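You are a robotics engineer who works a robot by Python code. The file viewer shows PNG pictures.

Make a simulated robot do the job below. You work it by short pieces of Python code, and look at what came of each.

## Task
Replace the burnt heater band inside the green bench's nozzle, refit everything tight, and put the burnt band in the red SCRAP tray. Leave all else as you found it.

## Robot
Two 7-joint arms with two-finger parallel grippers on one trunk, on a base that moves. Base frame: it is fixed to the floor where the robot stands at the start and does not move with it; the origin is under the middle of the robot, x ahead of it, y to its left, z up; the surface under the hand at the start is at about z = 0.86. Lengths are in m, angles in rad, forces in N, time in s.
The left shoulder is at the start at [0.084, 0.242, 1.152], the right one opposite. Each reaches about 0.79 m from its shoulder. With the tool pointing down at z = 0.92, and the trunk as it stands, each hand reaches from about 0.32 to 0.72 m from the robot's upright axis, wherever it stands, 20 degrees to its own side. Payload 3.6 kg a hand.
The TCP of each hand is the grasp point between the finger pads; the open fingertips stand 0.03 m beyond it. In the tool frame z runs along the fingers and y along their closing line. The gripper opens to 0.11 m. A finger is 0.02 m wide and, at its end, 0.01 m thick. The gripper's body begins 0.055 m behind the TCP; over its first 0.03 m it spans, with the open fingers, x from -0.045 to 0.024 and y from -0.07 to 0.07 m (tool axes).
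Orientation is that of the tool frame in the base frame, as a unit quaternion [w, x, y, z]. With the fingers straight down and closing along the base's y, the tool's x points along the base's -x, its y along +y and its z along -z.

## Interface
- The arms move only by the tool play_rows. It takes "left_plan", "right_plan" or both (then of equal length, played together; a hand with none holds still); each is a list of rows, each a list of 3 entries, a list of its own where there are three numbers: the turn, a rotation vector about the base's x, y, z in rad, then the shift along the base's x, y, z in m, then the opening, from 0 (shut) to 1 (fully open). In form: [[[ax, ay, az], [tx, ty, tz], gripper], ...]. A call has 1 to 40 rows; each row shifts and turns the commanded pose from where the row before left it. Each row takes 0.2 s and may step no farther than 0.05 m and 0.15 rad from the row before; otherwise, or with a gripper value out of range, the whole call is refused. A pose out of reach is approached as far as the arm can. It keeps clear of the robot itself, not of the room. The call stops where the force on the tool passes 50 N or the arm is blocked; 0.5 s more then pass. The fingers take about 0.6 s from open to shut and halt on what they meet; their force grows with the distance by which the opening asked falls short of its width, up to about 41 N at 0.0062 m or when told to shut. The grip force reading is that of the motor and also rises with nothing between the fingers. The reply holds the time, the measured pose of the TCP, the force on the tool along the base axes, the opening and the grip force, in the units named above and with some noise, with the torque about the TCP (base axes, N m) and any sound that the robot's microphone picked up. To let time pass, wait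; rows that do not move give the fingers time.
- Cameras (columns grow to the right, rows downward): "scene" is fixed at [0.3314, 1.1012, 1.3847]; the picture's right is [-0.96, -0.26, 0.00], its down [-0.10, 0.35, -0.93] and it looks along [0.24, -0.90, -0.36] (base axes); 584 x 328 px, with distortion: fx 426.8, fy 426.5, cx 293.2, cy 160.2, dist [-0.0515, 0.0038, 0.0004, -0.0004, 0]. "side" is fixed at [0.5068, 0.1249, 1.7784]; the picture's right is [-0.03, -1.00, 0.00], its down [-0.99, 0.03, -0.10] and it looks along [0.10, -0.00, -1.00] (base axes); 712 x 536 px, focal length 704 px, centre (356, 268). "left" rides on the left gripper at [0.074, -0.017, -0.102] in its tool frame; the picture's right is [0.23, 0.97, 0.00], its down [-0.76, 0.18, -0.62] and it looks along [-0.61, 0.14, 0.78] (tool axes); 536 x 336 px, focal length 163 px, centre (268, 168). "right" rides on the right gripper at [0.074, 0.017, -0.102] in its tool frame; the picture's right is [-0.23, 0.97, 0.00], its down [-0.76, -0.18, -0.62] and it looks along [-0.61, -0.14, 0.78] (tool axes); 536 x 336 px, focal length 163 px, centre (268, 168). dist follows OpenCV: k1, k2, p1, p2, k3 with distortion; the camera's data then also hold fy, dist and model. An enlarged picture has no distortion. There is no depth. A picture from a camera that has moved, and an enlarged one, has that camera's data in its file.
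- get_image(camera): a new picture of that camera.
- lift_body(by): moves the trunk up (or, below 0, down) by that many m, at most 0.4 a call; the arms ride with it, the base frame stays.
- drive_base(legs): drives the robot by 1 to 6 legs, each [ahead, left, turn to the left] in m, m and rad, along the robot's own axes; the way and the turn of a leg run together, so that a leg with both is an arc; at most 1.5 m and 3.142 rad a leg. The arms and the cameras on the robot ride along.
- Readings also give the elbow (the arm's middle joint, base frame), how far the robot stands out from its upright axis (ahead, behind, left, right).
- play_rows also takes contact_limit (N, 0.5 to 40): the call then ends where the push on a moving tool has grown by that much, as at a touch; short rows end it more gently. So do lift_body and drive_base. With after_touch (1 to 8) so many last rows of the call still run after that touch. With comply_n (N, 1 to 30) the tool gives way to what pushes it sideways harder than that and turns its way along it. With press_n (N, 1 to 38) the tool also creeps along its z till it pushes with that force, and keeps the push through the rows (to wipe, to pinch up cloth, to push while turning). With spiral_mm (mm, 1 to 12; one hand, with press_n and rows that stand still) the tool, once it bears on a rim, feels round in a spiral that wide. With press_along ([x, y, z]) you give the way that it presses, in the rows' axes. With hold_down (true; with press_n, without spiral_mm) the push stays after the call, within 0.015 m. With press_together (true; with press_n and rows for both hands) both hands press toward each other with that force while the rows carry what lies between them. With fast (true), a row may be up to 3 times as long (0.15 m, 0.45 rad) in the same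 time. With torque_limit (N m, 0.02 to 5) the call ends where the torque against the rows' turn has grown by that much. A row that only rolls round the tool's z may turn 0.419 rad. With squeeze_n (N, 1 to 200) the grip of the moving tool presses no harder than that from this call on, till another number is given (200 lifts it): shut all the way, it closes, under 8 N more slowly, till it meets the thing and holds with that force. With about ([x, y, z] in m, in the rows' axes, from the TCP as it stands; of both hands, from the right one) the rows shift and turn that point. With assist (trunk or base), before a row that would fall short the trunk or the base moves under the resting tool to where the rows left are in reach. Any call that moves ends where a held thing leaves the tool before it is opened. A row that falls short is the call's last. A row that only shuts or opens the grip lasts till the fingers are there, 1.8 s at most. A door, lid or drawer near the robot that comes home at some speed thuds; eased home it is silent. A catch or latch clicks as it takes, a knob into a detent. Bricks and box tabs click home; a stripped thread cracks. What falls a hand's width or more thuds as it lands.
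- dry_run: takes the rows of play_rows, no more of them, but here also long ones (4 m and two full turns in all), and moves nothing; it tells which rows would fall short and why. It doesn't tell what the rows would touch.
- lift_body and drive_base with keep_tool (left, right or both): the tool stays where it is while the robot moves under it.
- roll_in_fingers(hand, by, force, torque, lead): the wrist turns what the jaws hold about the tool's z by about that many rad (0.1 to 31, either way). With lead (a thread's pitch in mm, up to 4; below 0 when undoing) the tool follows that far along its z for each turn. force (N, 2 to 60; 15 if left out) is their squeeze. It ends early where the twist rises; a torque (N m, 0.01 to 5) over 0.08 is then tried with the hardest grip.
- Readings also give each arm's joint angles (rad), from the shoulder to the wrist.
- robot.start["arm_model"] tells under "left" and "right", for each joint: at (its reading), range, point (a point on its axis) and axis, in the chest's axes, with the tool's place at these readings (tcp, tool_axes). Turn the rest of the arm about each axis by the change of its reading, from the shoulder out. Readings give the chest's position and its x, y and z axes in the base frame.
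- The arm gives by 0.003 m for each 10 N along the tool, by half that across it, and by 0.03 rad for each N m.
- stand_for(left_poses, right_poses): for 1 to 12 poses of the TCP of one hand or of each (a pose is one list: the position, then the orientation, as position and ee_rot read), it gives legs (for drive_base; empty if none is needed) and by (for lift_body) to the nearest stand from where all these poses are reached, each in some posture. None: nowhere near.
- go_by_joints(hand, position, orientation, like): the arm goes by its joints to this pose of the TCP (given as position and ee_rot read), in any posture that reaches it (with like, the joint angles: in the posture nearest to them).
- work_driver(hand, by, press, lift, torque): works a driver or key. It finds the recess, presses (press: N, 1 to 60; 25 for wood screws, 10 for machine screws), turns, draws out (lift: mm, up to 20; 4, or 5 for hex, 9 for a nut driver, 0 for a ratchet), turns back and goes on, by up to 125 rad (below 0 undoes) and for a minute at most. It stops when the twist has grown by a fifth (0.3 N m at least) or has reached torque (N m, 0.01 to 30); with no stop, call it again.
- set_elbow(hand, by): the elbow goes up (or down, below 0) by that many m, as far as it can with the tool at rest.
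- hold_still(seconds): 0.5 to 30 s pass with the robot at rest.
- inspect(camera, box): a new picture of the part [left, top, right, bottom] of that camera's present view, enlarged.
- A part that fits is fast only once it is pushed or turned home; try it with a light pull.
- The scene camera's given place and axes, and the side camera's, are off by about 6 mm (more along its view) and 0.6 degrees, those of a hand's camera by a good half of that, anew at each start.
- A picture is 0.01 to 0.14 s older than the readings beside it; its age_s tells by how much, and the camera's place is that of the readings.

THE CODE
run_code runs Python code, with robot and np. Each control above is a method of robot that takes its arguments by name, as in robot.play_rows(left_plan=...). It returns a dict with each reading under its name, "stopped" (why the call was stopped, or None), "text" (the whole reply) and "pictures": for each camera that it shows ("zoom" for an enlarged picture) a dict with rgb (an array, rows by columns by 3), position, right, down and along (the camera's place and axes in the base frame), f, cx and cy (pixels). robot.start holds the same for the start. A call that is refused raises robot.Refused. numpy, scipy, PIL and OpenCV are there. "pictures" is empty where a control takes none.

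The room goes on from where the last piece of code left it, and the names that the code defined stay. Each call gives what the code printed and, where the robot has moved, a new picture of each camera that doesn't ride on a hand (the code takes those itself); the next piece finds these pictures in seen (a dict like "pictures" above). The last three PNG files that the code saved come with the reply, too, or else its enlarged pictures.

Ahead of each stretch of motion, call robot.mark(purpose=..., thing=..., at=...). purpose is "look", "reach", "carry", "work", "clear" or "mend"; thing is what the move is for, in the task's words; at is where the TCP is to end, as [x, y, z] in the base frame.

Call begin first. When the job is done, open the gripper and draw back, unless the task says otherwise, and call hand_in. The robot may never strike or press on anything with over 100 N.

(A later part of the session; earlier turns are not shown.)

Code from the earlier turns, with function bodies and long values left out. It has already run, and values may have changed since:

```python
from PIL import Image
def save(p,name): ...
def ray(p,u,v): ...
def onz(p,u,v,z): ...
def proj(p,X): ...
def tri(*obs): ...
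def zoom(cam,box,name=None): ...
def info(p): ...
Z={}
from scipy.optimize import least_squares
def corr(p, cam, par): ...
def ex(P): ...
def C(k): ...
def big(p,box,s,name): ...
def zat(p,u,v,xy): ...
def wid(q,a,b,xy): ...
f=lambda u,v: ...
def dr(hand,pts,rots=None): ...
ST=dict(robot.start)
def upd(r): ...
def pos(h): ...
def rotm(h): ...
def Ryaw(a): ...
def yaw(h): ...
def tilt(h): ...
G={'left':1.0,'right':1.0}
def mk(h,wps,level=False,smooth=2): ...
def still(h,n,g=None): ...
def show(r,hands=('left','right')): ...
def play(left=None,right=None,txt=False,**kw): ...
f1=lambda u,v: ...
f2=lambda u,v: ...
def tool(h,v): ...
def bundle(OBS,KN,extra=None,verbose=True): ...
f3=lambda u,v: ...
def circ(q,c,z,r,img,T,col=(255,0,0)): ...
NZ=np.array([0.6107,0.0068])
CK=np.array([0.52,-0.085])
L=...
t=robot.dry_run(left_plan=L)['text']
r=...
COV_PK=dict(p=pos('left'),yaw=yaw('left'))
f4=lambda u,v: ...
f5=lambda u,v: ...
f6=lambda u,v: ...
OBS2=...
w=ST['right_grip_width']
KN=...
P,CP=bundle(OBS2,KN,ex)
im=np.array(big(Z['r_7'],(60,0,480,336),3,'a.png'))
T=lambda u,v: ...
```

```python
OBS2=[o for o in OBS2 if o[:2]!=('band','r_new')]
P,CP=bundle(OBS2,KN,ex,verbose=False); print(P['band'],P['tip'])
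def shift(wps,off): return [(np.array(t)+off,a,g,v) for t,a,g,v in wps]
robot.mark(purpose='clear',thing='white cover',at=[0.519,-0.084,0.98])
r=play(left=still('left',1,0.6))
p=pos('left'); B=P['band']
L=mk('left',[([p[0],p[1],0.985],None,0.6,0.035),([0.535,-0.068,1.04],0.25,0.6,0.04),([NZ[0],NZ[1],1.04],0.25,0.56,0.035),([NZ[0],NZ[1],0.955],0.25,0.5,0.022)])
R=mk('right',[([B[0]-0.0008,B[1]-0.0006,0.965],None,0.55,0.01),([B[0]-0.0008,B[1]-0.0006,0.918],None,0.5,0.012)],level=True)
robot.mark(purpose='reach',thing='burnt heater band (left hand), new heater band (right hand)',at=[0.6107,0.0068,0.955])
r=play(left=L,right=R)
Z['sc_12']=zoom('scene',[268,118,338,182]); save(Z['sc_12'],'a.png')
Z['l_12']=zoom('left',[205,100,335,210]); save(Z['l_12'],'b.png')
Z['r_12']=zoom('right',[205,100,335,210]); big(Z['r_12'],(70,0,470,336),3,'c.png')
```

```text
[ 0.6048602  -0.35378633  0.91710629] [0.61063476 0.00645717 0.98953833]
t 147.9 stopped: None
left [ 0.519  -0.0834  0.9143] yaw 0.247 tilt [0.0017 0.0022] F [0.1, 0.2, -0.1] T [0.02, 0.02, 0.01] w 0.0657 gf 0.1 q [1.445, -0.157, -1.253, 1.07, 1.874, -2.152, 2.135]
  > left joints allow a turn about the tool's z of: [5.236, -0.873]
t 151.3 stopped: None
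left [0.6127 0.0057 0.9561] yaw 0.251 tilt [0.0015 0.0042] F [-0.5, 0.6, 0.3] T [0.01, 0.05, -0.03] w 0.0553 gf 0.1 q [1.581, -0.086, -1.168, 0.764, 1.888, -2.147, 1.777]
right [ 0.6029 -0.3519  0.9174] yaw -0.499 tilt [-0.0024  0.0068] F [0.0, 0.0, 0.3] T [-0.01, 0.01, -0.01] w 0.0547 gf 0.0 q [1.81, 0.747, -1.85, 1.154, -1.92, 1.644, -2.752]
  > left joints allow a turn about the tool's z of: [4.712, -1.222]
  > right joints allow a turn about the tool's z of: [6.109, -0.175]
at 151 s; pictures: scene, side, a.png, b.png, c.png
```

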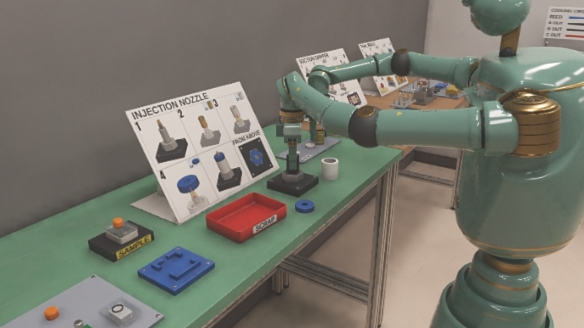

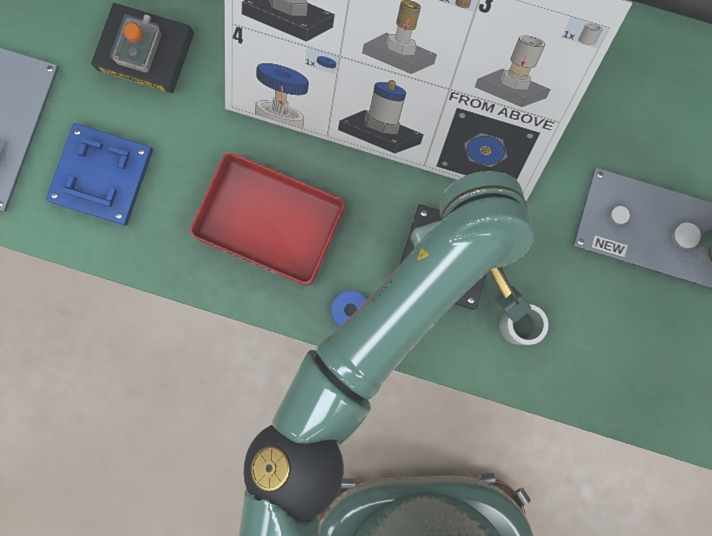

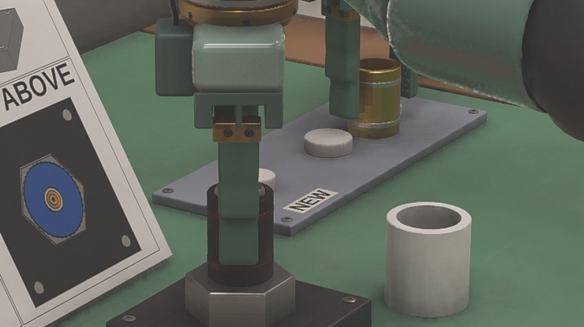

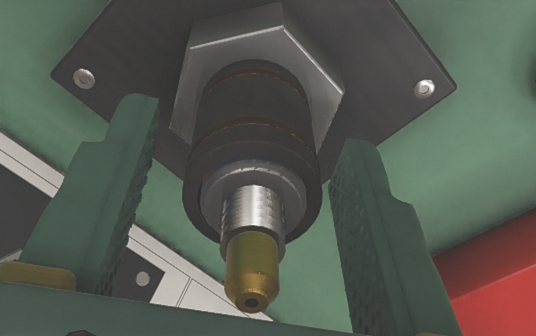

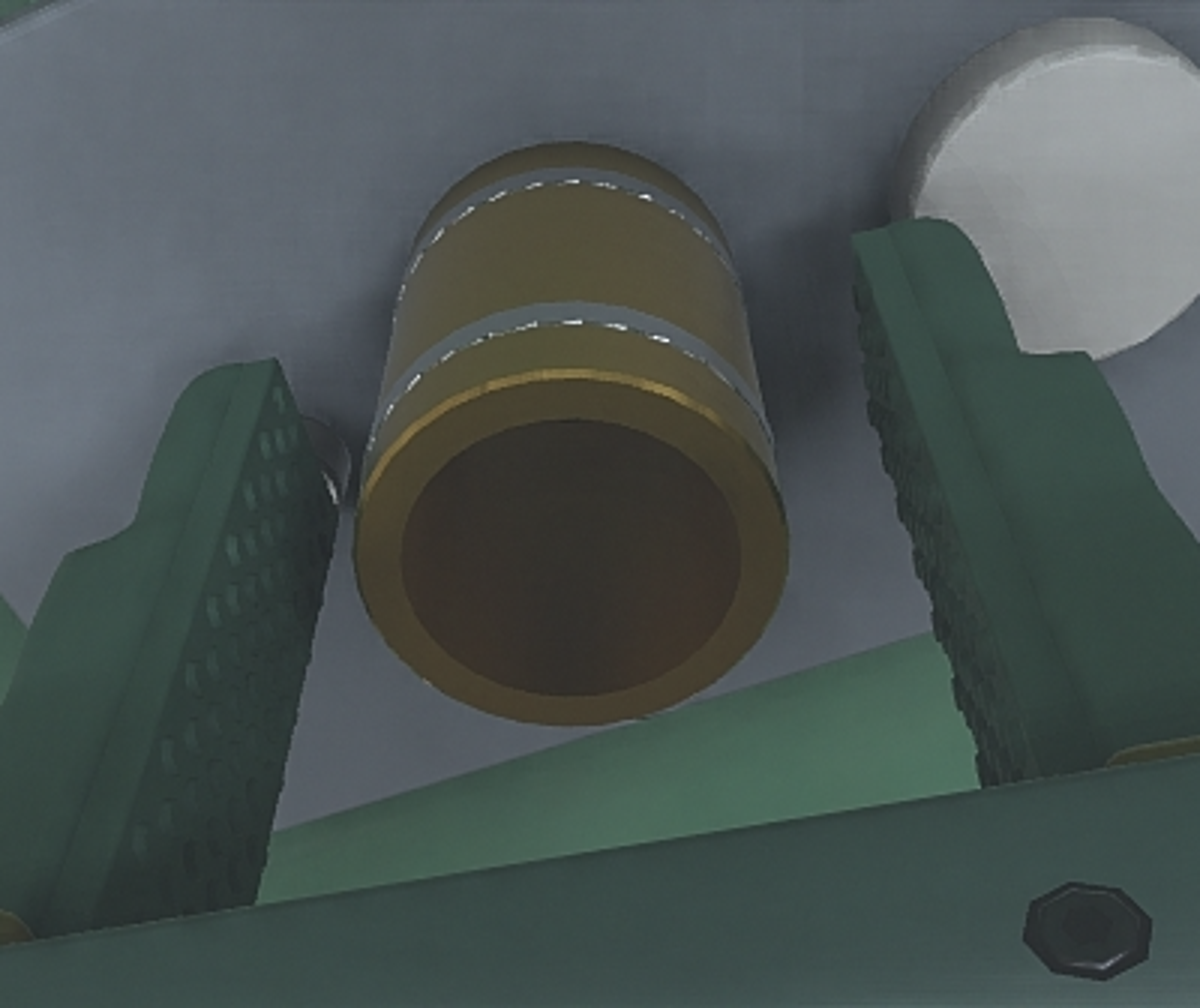

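```python
def fitcirc(q,pts,r,z0,fixz=False):
    def res(x):
        z=z0 if fixz else x[2]; rr=x[2] if fixz else r
        return [np.linalg.norm(onz(q,u,v,z)[:2]-x[:2])-rr for u,v in pts]
    c=np.mean([onz(q,u,v,z0) for u,v in pts],0)
    s=least_squares(res,[c[0],c[1],r if fixz else z0],x_scale=.001); return s.x.round(4),s.fun.round(4)
pts=[f3(*a) for a in[(402,558),(741,553),(570,419),(570,696)]]
print(fitcirc(C('r_12'),pts,.014,.917),fitcirc(C('r_12'),pts,.014,.917,True))
pts=[f3(*a) for a in[(355,550),(789,548),(570,725),(570,368)]]
print(fitcirc(C('r_12'),pts,.018,.916),fitcirc(C('r_12'),pts,.018,.916,True))
print(proj(C('l_12'),P['tip']), onz(C('l_12'),251,302,P['tip'][2]))
```

```text
(array([ 0.6034, -0.3517,  0.9192]), array([-0., -0.,  0.,  0.])) (array([ 0.6046, -0.3528,  0.0143]), array([-0., -0.,  0.,  0.]))
(array([ 0.6034, -0.3517,  0.9185]), array([-0.0001, -0.0001,  0.    ,  0.0001])) (array([ 0.6048, -0.3529,  0.0184]), array([-0.0001, -0.0001,  0.    ,  0.0001]))
[245.10917223 297.98891447] [0.61120582 0.00812778 0.98953833]
at 151 s; pictures: none, as the robot has not moved
```

```python
robot.mark(purpose='reach',thing='burnt heater band (left hand), new heater band (right hand)',at=[0.6107,0.0068,0.955])
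r=play(left=[[[0,0,0],[-0.0018,0.0011,0],0.42]]+still('left',1,0.0),right=[[[-0.005,0,0],[0.001,-0.0005,0],0.42]]+still('right',1,0.0),squeeze_n=20)
BB=dict(p=pos('left')); NB=dict(p=pos('right'),tilt=tilt('right'))
if np.linalg.norm(ST['left_force'][:2])<6:
    robot.mark(purpose='work',thing='burnt heater band (draw off the nozzle)',at=[0.6107,0.0068,1.052])
    r=play(left=[[[0,0,0],[0,0,d],0] for d in [0.002,0.004]+[0.005]*18],contact_limit=15)
Z['sc_13']=zoom('scene',[263,110,323,182]); big(Z['sc_13'],(170,0,420,327),3,'a.png')
Z['r_13']=zoom('right',[205,100,335,210]); big(Z['r_13'],(70,0,470,336),3,'c.png')
```

```text
t 152.6 stopped: None
left [0.6103 0.0066 0.9568] yaw 0.251 tilt [0.0017 0.0022] F [-0.9, 0.9, 0.4] T [-0.03, 0.01, 0.0] w 0.0365 gf 19.6 q [1.578, -0.079, -1.168, 0.78, 1.895, -2.152, 1.789]
right [ 0.6043 -0.354   0.9182] yaw -0.499 tilt [-0.0049 -0.0029] F [-1.0, -0.8, 1.9] T [0.04, 0.05, 0.04] w 0.0358 gf 19.1 q [1.81, 0.744, -1.852, 1.148, -1.923, 1.646, -2.754]
  > left joints allow a turn about the tool's z of: [4.712, -1.222]
  > right joints allow a turn about the tool's z of: [6.109, -0.175]
t 157.0 stopped: None
left [0.6086 0.0082 1.0487] yaw 0.251 tilt [-0.0005  0.004 ] F [0.7, -0.4, -1.4] T [0.04, -0.01, 0.02] w 0.0368 gf 19.3 q [1.756, -0.101, -1.14, 0.723, 2.124, -2.361, 1.913]
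  > left joints allow a turn about the tool's z of: [5.061, -1.222]
at 157 s; pictures: scene, side, a.png, c.png
```

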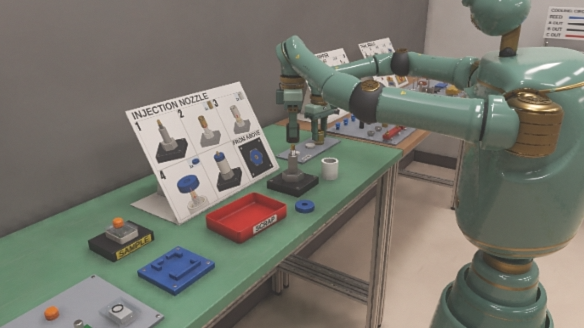

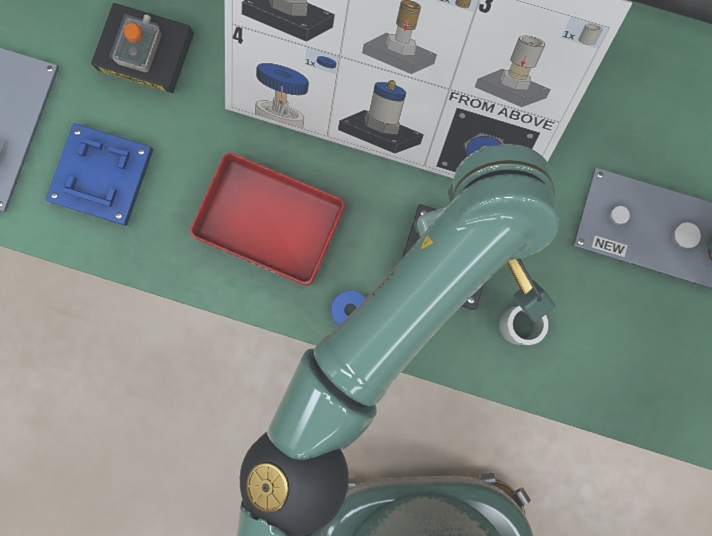

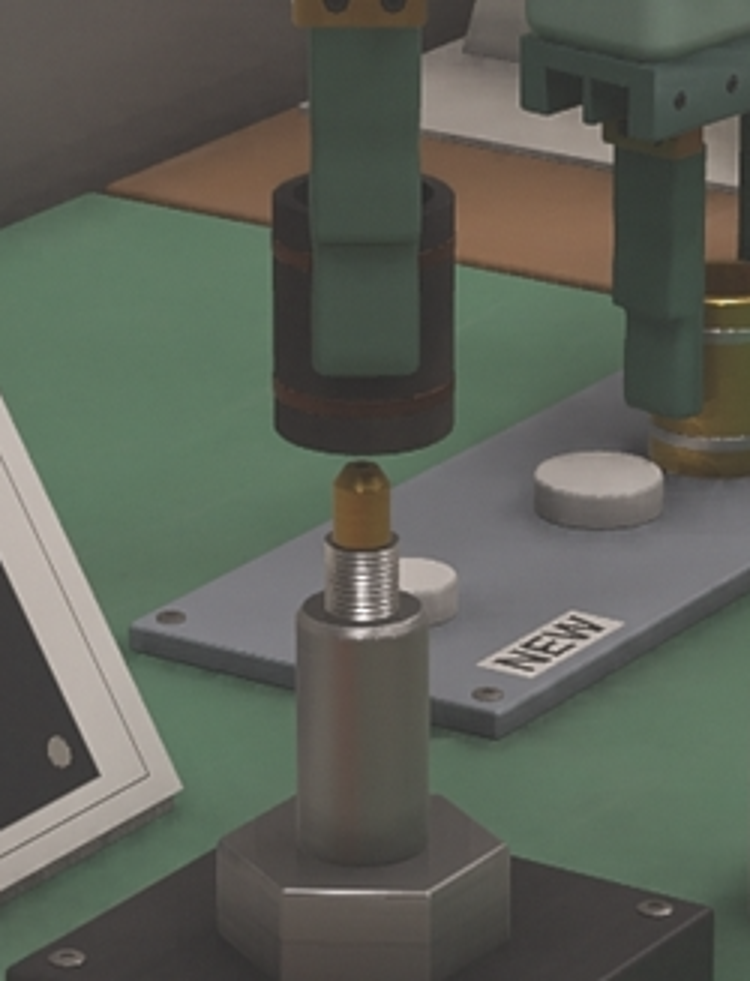

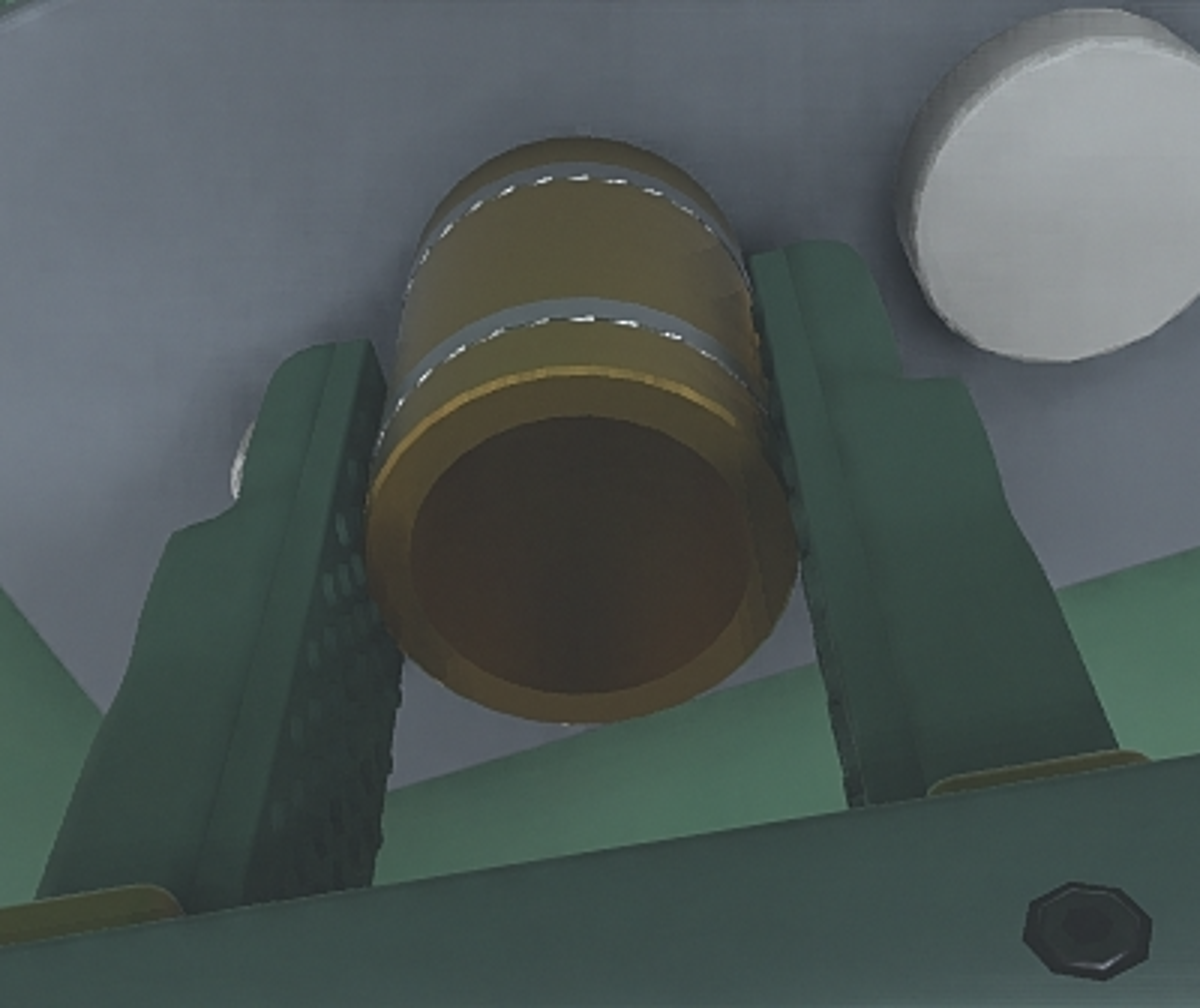

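```python
pts=[f3(*a) for a in[(411,556),(751,551),(581,416),(581,693)]]
c1,_=fitcirc(C('r_13'),pts,.014,.917); c2,_=fitcirc(C('r_13'),pts,.014,.918,True); print(c1,c2,pos('right'))
q=C('sd_all'); tc=np.mean([onz(q,*uv,0.888) for uv in [(229,152),(346,201),(310,286),(190,232)]],0); print('tray',tc)
p=pos('left'); pr_=pos('right')
L=mk('left',[([p[0]+0.01,p[1]+0.05,1.055],None,0,0.03),([tc[0]-0.012,tc[1]-0.015,1.02],0.1,0,0.04),([tc[0]-0.008,tc[1],0.925],0.1,0,0.028)])
R=mk('right',[([pr_[0],pr_[1],0.97],None,0,0.022),([0.6,-0.27,1.05],-0.55,0,0.04),([0.6106,0.0064,1.06],-0.6,0,0.04),([0.6106,0.0064,1.0135],-0.6,0,0.014)])
print(len(L),len(R))
n=max(len(L),len(R)); t=robot.dry_run(left_plan=L+still('left',n-len(L),0),right_plan=R+still('right',n-len(R),0))['text']; print(t)
if 'every row' in t:
    robot.mark(purpose='carry',thing='burnt heater band to the SCRAP tray (left hand), new heater band to the nozzle (right hand)',at=[float(tc[0]-0.008),float(tc[1]),0.916])
    r=play(left=L,right=R)
    r=play(left=[[[0,0,0],[0,0,-0.003],0]]*1+[[[0,0,0],[0,0,-0.0015],0]]*9,contact_limit=3)
    Z['sc_14']=zoom('scene',[268,125,318,182]); big(Z['sc_14'],(170,0,420,327),3,'a.png')
    Z['r_14']=zoom('right',[205,70,335,210]); big(Z['r_14'],(70,0,470,336),3,'b.png')
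    Z['sc_tray']=zoom('scene',[195,170,300,250],'c.png')
```

```text
[ 0.6046 -0.3506  0.919 ] [ 0.6052 -0.3511  0.0141] [ 0.6048 -0.354   0.9182]
tray [0.66795659 0.23440245 0.888     ]
13 19
every row is in reach
t 161.1 stopped: None
left [0.661  0.2339 0.9267] yaw 0.102 tilt [0.002  0.0001] F [0.9, -0.2, -0.4] T [0.0, 0.01, 0.01] w 0.0368 gf 19.6 q [1.473, 0.298, -0.953, 0.784, 1.749, -2.154, 1.203]
right [0.6092 0.0067 1.0124] yaw -0.599 tilt [ 0.0046 -0.0056] F [-0.3, 0.2, -1.6] T [0.01, 0.01, -0.02] w 0.0357 gf 19.1 q [1.925, -0.112, -1.794, 0.703, -1.88, 1.883, -2.351]
  > left joints allow a turn about the tool's z of: [4.189, -1.745]
  > right joints allow a turn about the tool's z of: [5.585, -0.524]
t 163.6 stopped: stopped in row 10 (left hand): the force on the tool changed by as much as was asked; the commanded pose now lies on the row's line, as far along as the tool got
left [0.6605 0.2328 0.9149] yaw 0.102 tilt [0.002  0.0001] F [-0.6, -0.1, -0.9] T [0.0, 0.02, -0.02] w 0.0368 gf 20.1 q [1.459, 0.284, -0.955, 0.756, 1.71, -2.108, 1.166]
  > left joints allow a turn about the tool's z of: [4.189, -1.745]
  > stopped in row 10 (left hand): the force on the tool changed by as much as was asked; the commanded pose now lies on the row's line, as far along as the tool got
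at 164 s; pictures: scene, side, a.png, b.png, c.png
```

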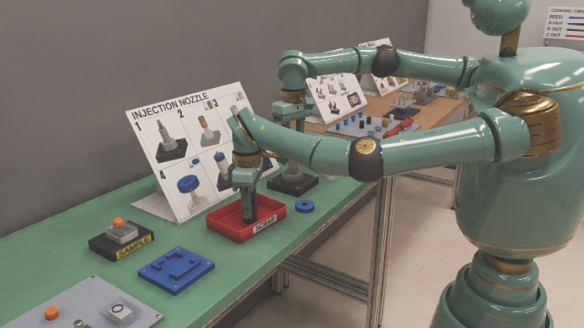

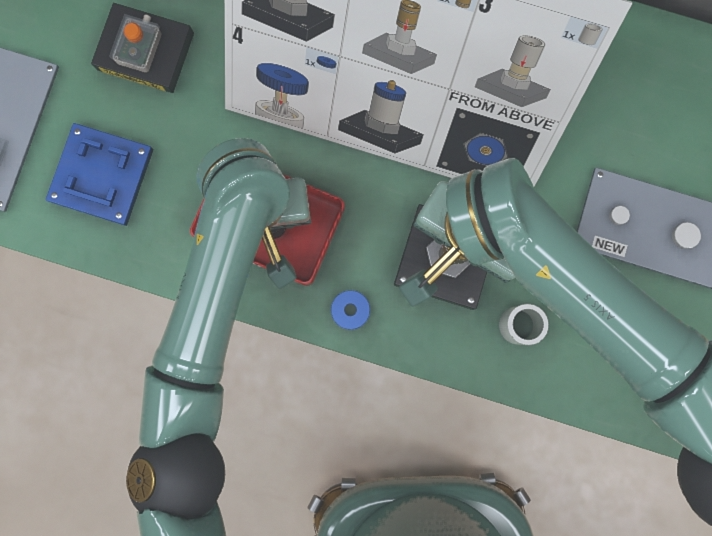

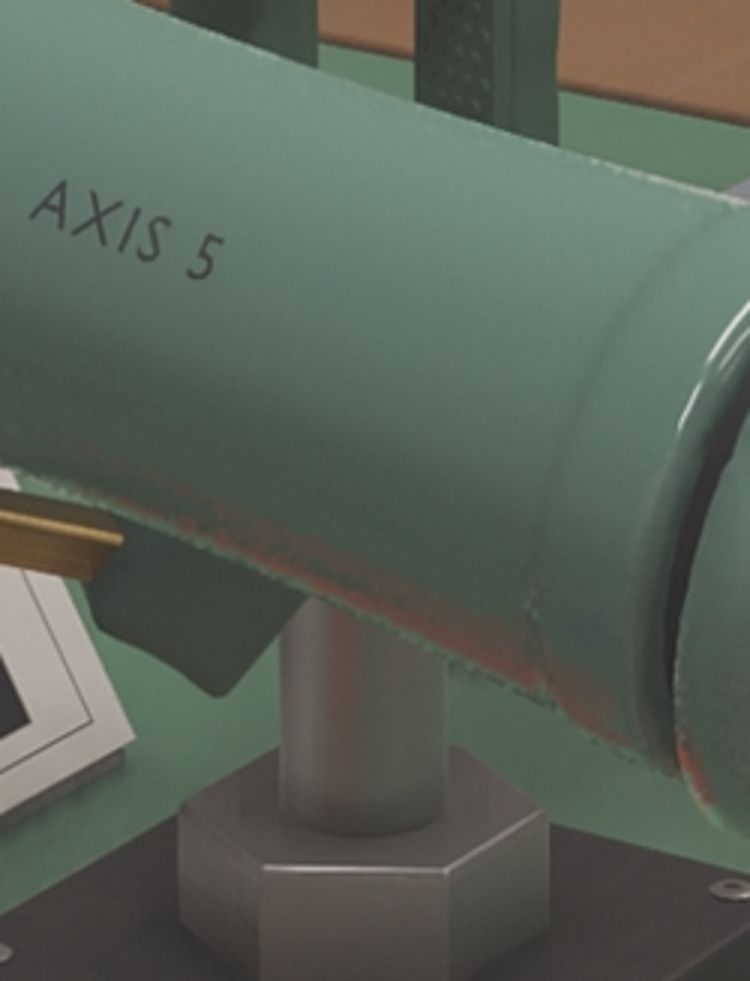

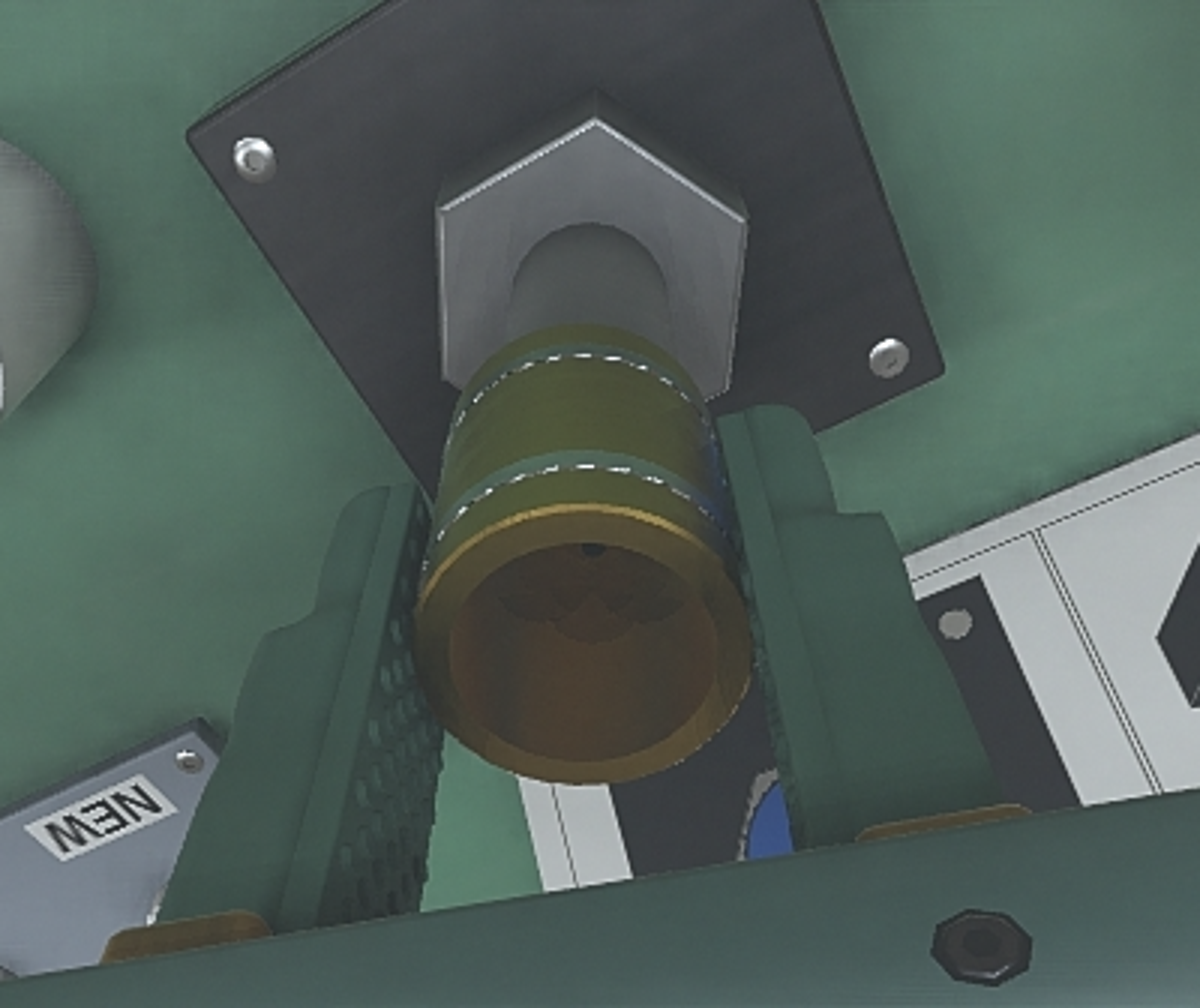

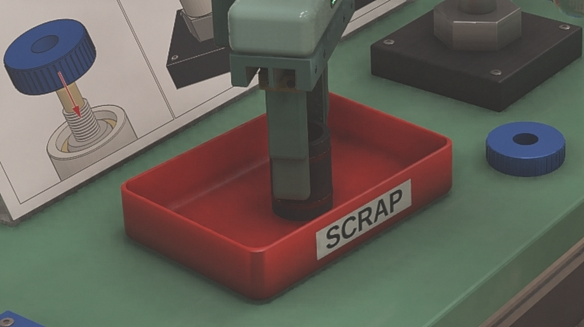

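```python
robot.mark(purpose='clear',thing='burnt heater band',at=[0.64,0.225,1.05])
p=pos('left')
L=still('left',1,0.52); G['left']=0.52
L+=mk('left',[([p[0],p[1],0.98],None,0.55,0.03),([0.64,0.225,1.05],0.15,0.62,0.035)])
r=play(left=L); show(r,['right'])
Z['sc_15']=zoom('scene',[268,130,318,182]); big(Z['sc_15'],(170,0,420,327),3,'a.png')
Z['r_15']=zoom('right',[205,70,335,210]); big(Z['r_15'],(70,0,470,336),3,'b.png')
for k in ['r_7','r_12','r_13','r_14','r_15']: print(k,info(Z[k]))
print(tool('right',[0.074,0.017,-0.102]))
```

```text
t 166.4 stopped: None
left [0.6417 0.2254 1.0472] yaw 0.148 tilt [ 0.0001 -0.002 ] F [0.1, -0.2, -0.1] T [-0.03, 0.02, -0.02] w 0.0685 gf 0.2 q [1.672, 0.351, -1.012, 0.922, 2.168, -2.517, 1.618]
  > left joints allow a turn about the tool's z of: [4.712, -1.571]
t 166.4 stopped: None
right [0.609  0.0065 1.0124] yaw -0.599 tilt [ 0.0026 -0.005 ] F [0.2, 0.1, -1.3] T [0.03, 0.01, 0.02] w 0.0357 gf 19.2 q [1.923, -0.11, -1.794, 0.705, -1.88, 1.883, -2.351]
r_7 {'position': array([ 0.5469, -0.2955,  1.0861]), 'right': array([ 0.6647,  0.7471, -0.0028]), 'down': array([ 0.5862, -0.5192,  0.6219]), 'along': array([ 0.4632, -0.415 , -0.7831]), 'f': 456.9, 'cx': 276.4, 'cy': 302.4, 'age_s': 0.043}
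r_12 {'position': array([ 0.5485, -0.3016,  1.0196]), 'right': array([0.6644, 0.7474, 0.0029]), 'down': array([ 0.5861, -0.5235,  0.6184]), 'along': array([ 0.4637, -0.4091, -0.7859]), 'f': 498.4, 'cx': 261.9, 'cy': 207.7, 'age_s': 0.027}
r_13 {'position': array([ 0.5495, -0.3006,  1.019 ]), 'right': array([ 0.6648,  0.7471, -0.0019]), 'down': array([ 0.5858, -0.5197,  0.6219]), 'along': array([ 0.4636, -0.4145, -0.7832]), 'f': 498.4, 'cx': 261.9, 'cy': 207.7, 'age_s': 0.026}
r_14 {'position': array([0.5593, 0.0631, 1.1142]), 'right': array([ 0.7362,  0.6768, -0.0013]), 'down': array([ 0.5281, -0.5733,  0.6264]), 'along': array([ 0.4232, -0.4619, -0.7795]), 'f': 391.6, 'cx': 263.2, 'cy': 235.2, 'age_s': 0.034}
r_15 {'position': array([0.5592, 0.0631, 1.1144]), 'right': array([ 0.7362,  0.6768, -0.0012]), 'down': array([ 0.528 , -0.5732,  0.6265]), 'along': array([ 0.4234, -0.462 , -0.7794]), 'f': 391.6, 'cx': 263.2, 'cy': 235.2, 'age_s': 0.026}
[0.55721072 0.06278273 1.1139831 ]
at 166 s; pictures: scene, side, a.png, b.png
```

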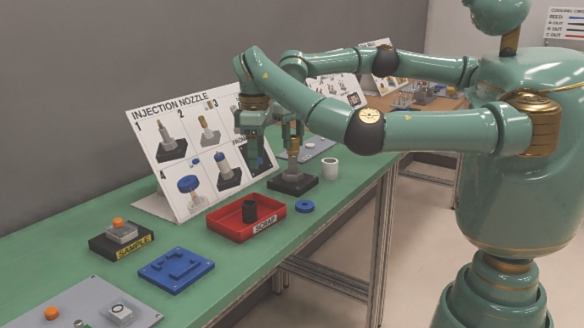

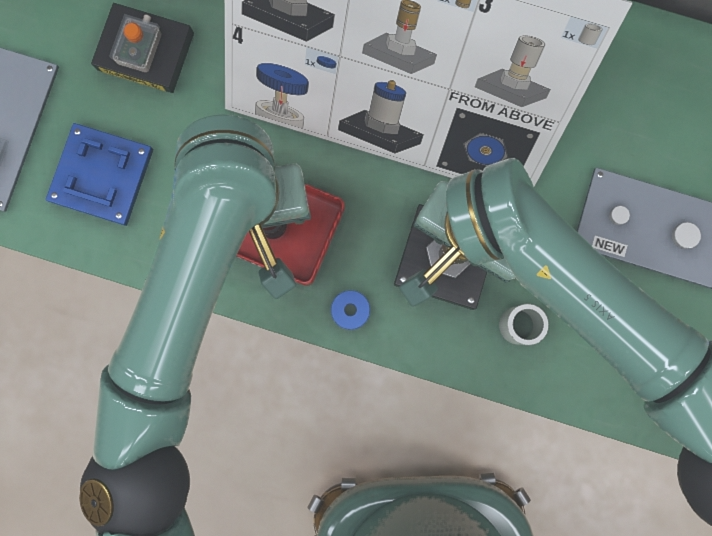

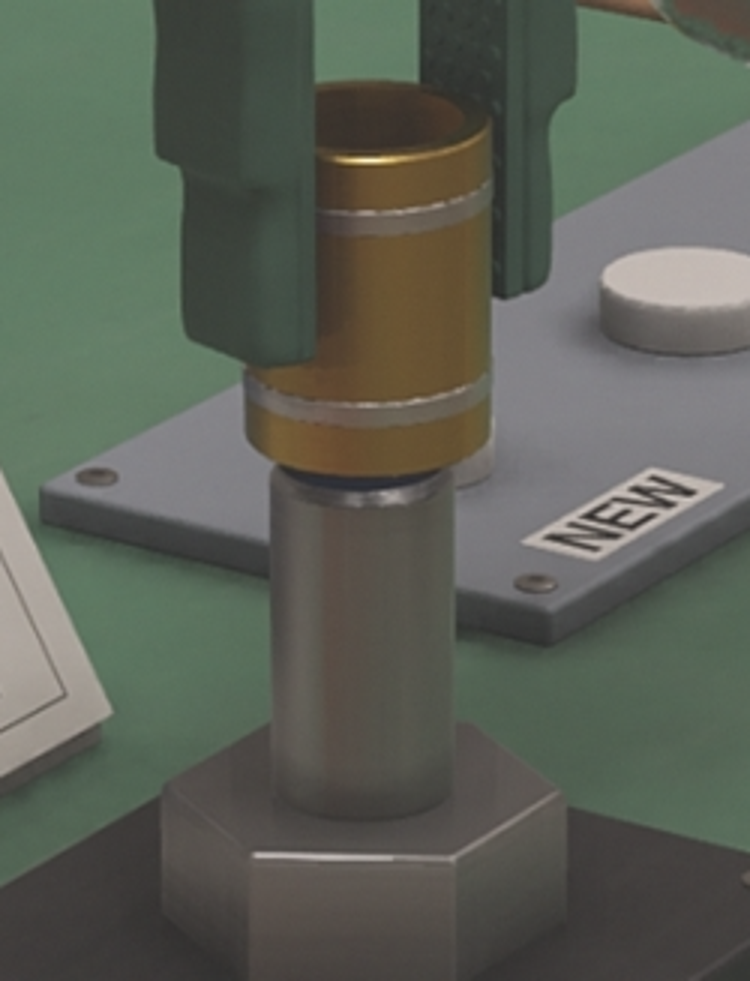

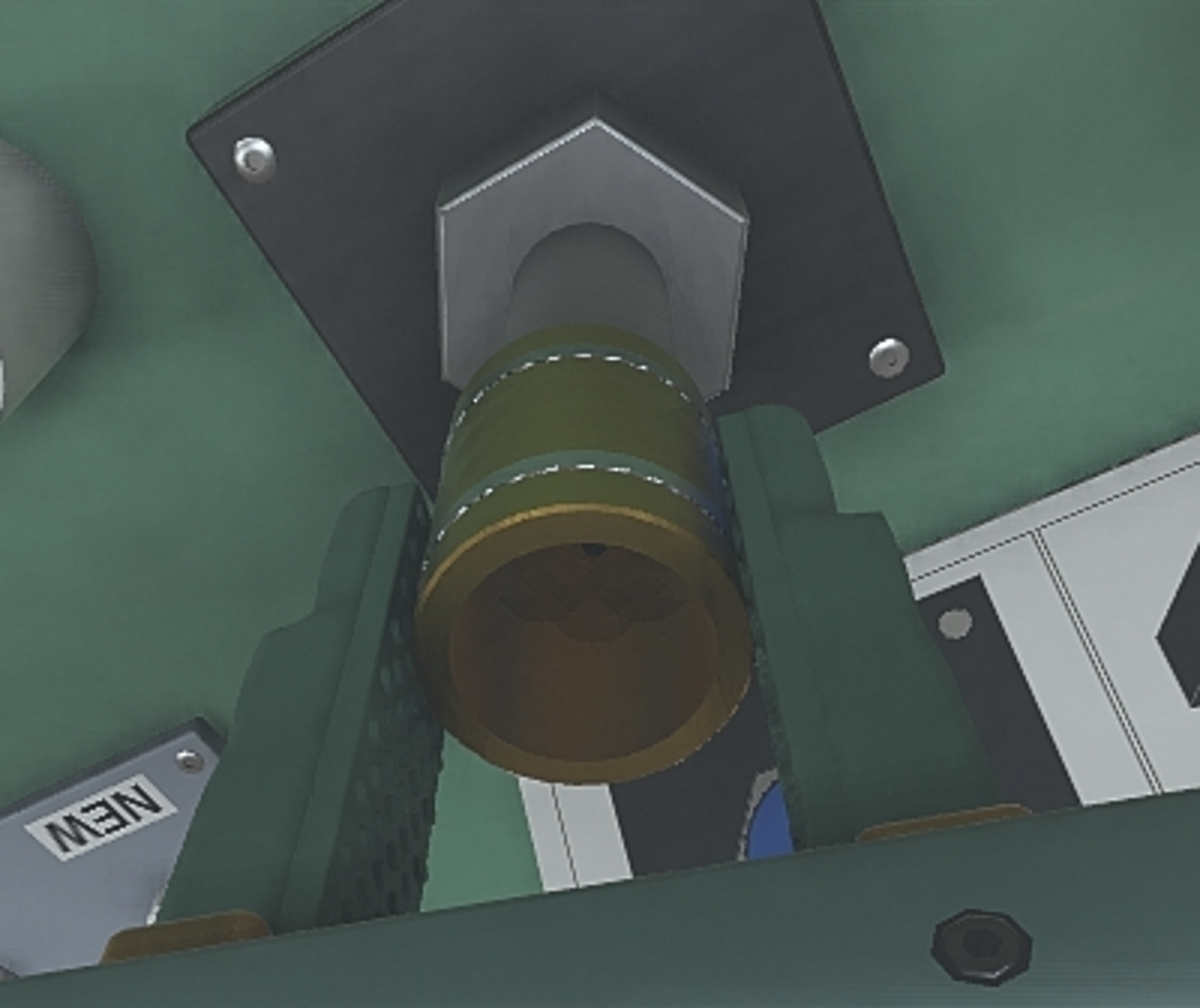

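```python
robot.mark(purpose='carry',thing='new heater band (slide onto the nozzle)',at=[0.6102,0.0075,0.955])
rows=[[[0,0,0],[0.0004,0.0005,-0.001],0],[[0,0,0],[0.0003,0.0005,-0.001],0]]+[[[0,0,0],[0,0,-0.0015],0]]*5+[[[0,0,0],[0,0,-0.003],0]]+[[[0,0,0],[0,0,-0.005],0]]*7+[[[0,0,0],[0,0,-0.003],0]]+[[[0,0,0],[0,0,-0.0015],0]]*8
r=play(right=rows,contact_limit=6)
Z['sc_16']=zoom('scene',[268,130,318,182]); big(Z['sc_16'],(170,0,420,327),3,'a.png')
Z['r_16']=zoom('right',[205,90,335,220]); big(Z['r_16'],(70,0,470,336),3,'b.png')
```

```text
t 171.6 stopped: stopped in row 23 (right hand): the force on the tool changed by as much as was asked; the commanded pose now lies on the row's line, as far along as the tool got
right [0.6107 0.0065 0.9557] yaw -0.601 tilt [ 0.0032 -0.0031] F [0.5, -0.2, -0.3] T [0.0, -0.01, 0.01] w 0.0359 gf 19.2 q [1.82, -0.108, -1.803, 0.719, -1.895, 1.772, -2.285]
  > right joints allow a turn about the tool's z of: [5.411, -0.698]
  > stopped in row 23 (right hand): the force on the tool changed by as much as was asked; the commanded pose now lies on the row's line, as far along as the tool got
at 172 s; pictures: scene, side, a.png, b.png
```

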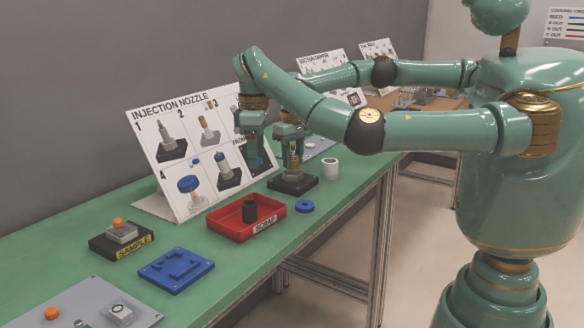

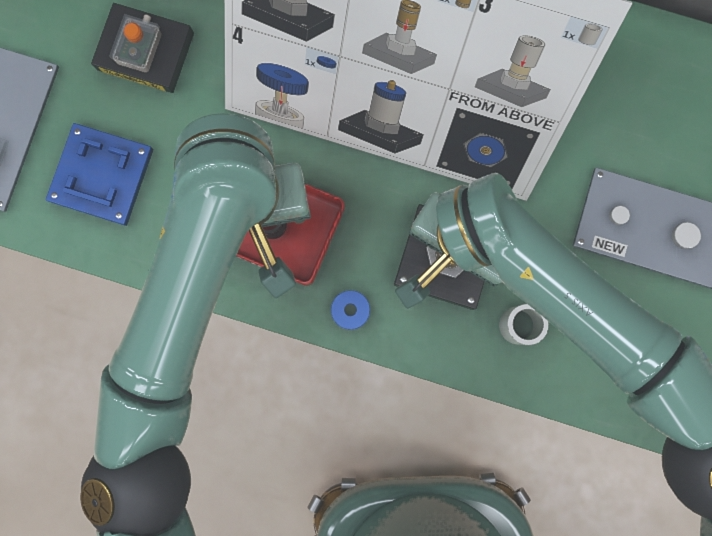

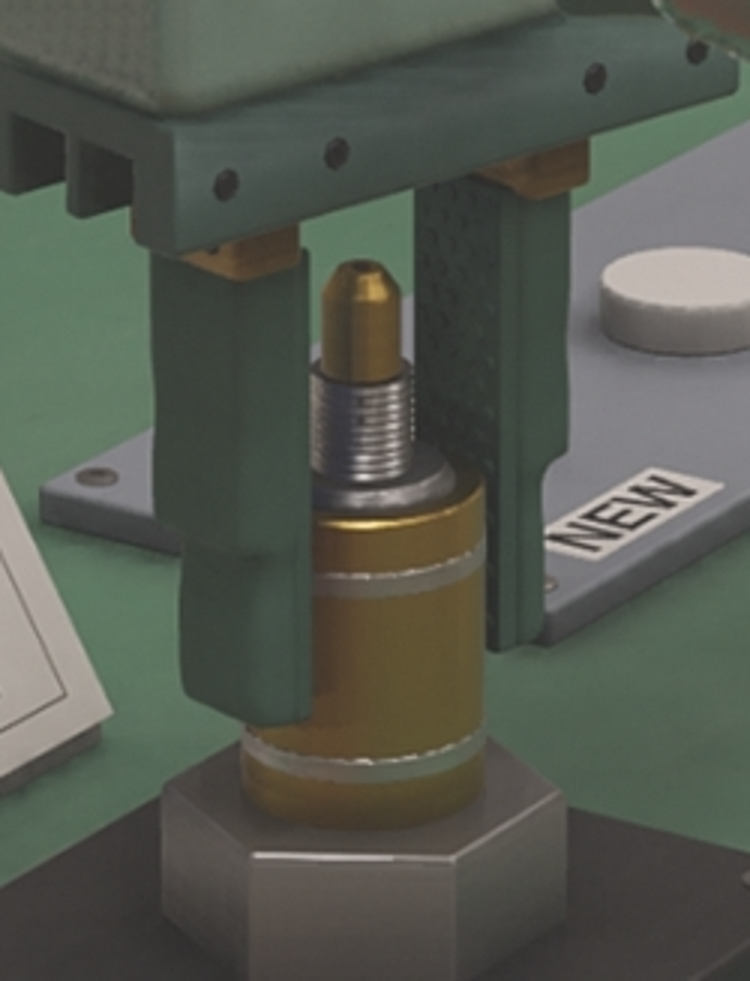

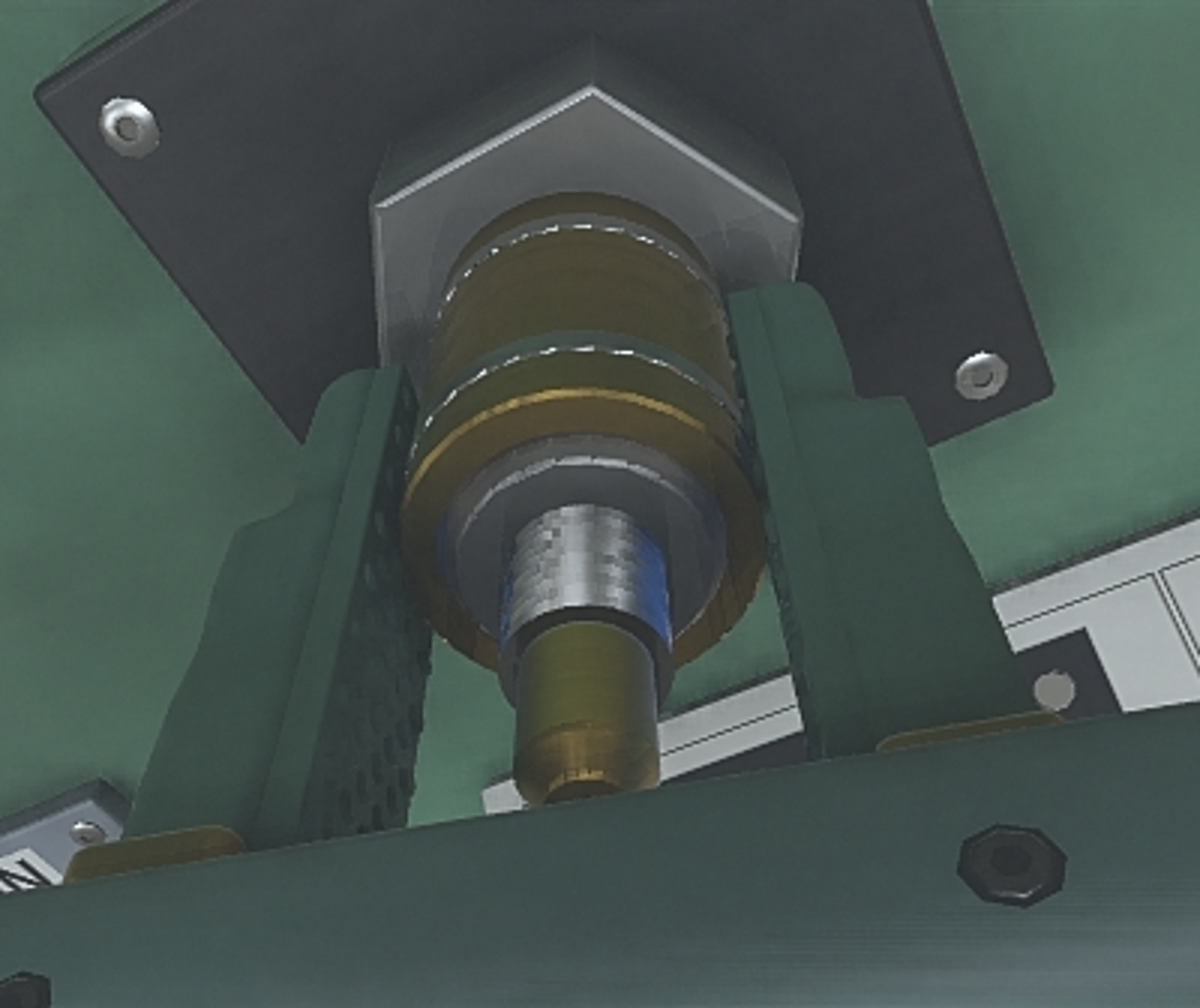

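```python
p=pos('right')
R=still('right',1,0.52); G['right']=0.52
R+=mk('right',[([p[0],p[1],1.04],None,0.55,0.025),([0.50,-0.36,1.09],-0.45,1.0,0.045)])
c=COV_PK['p']
L=still('left',6)+mk('left',[([0.53,-0.06,1.04],0.25,0.64,0.04),([c[0],c[1],0.99],0.25,0.64,0.03),([c[0],c[1],0.916],0.25,0.62,0.022)])
n=max(len(L),len(R)); t=robot.dry_run(left_plan=L+still('left',n-len(L),0.62),right_plan=R+still('right',n-len(R),1))['text']; print(t,len(L),len(R))
if 'every row' in t:
    robot.mark(purpose='reach',thing='white cover (left hand; the right hand clears the new band)',at=[float(c[0]),float(c[1]),0.916])
    r=play(left=L,right=R)
    Z['sc_17']=zoom('scene',[305,140,355,190]); big(Z['sc_17'],(170,0,420,327),3,'a.png')
    Z['l_17']=zoom('left',[205,100,335,210]); big(Z['l_17'],(70,0,470,336),3,'b.png')
    Z['sd_17']=zoom('side',[415,215,490,290],'c.png')
```

```text
every row is in reach 22 16
t 176.8 stopped: None
left [ 0.5189 -0.0854  0.9174] yaw 0.249 tilt [-0.004  -0.0005] F [-1.1, 0.3, -0.1] T [-0.02, -0.01, 0.0] w 0.0685 gf 0.1 q [1.487, -0.147, -1.309, 1.075, 1.92, -2.103, 2.129]
right [ 0.5001 -0.3602  1.0896] yaw -0.448 tilt [ 0.005  -0.0052] F [0.2, 0.1, 0.6] T [0.01, 0.03, -0.05] w 0.1089 gf 0.1 q [2.337, 1.019, -1.969, 1.653, -1.953, 2.039, -2.791]
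  > left joints allow a turn about the tool's z of: [5.236, -1.396]
  > right joints allow a turn about the tool's z of: [6.283, -0.175]
at 177 s; pictures: scene, side, a.png, b.png, c.png
```

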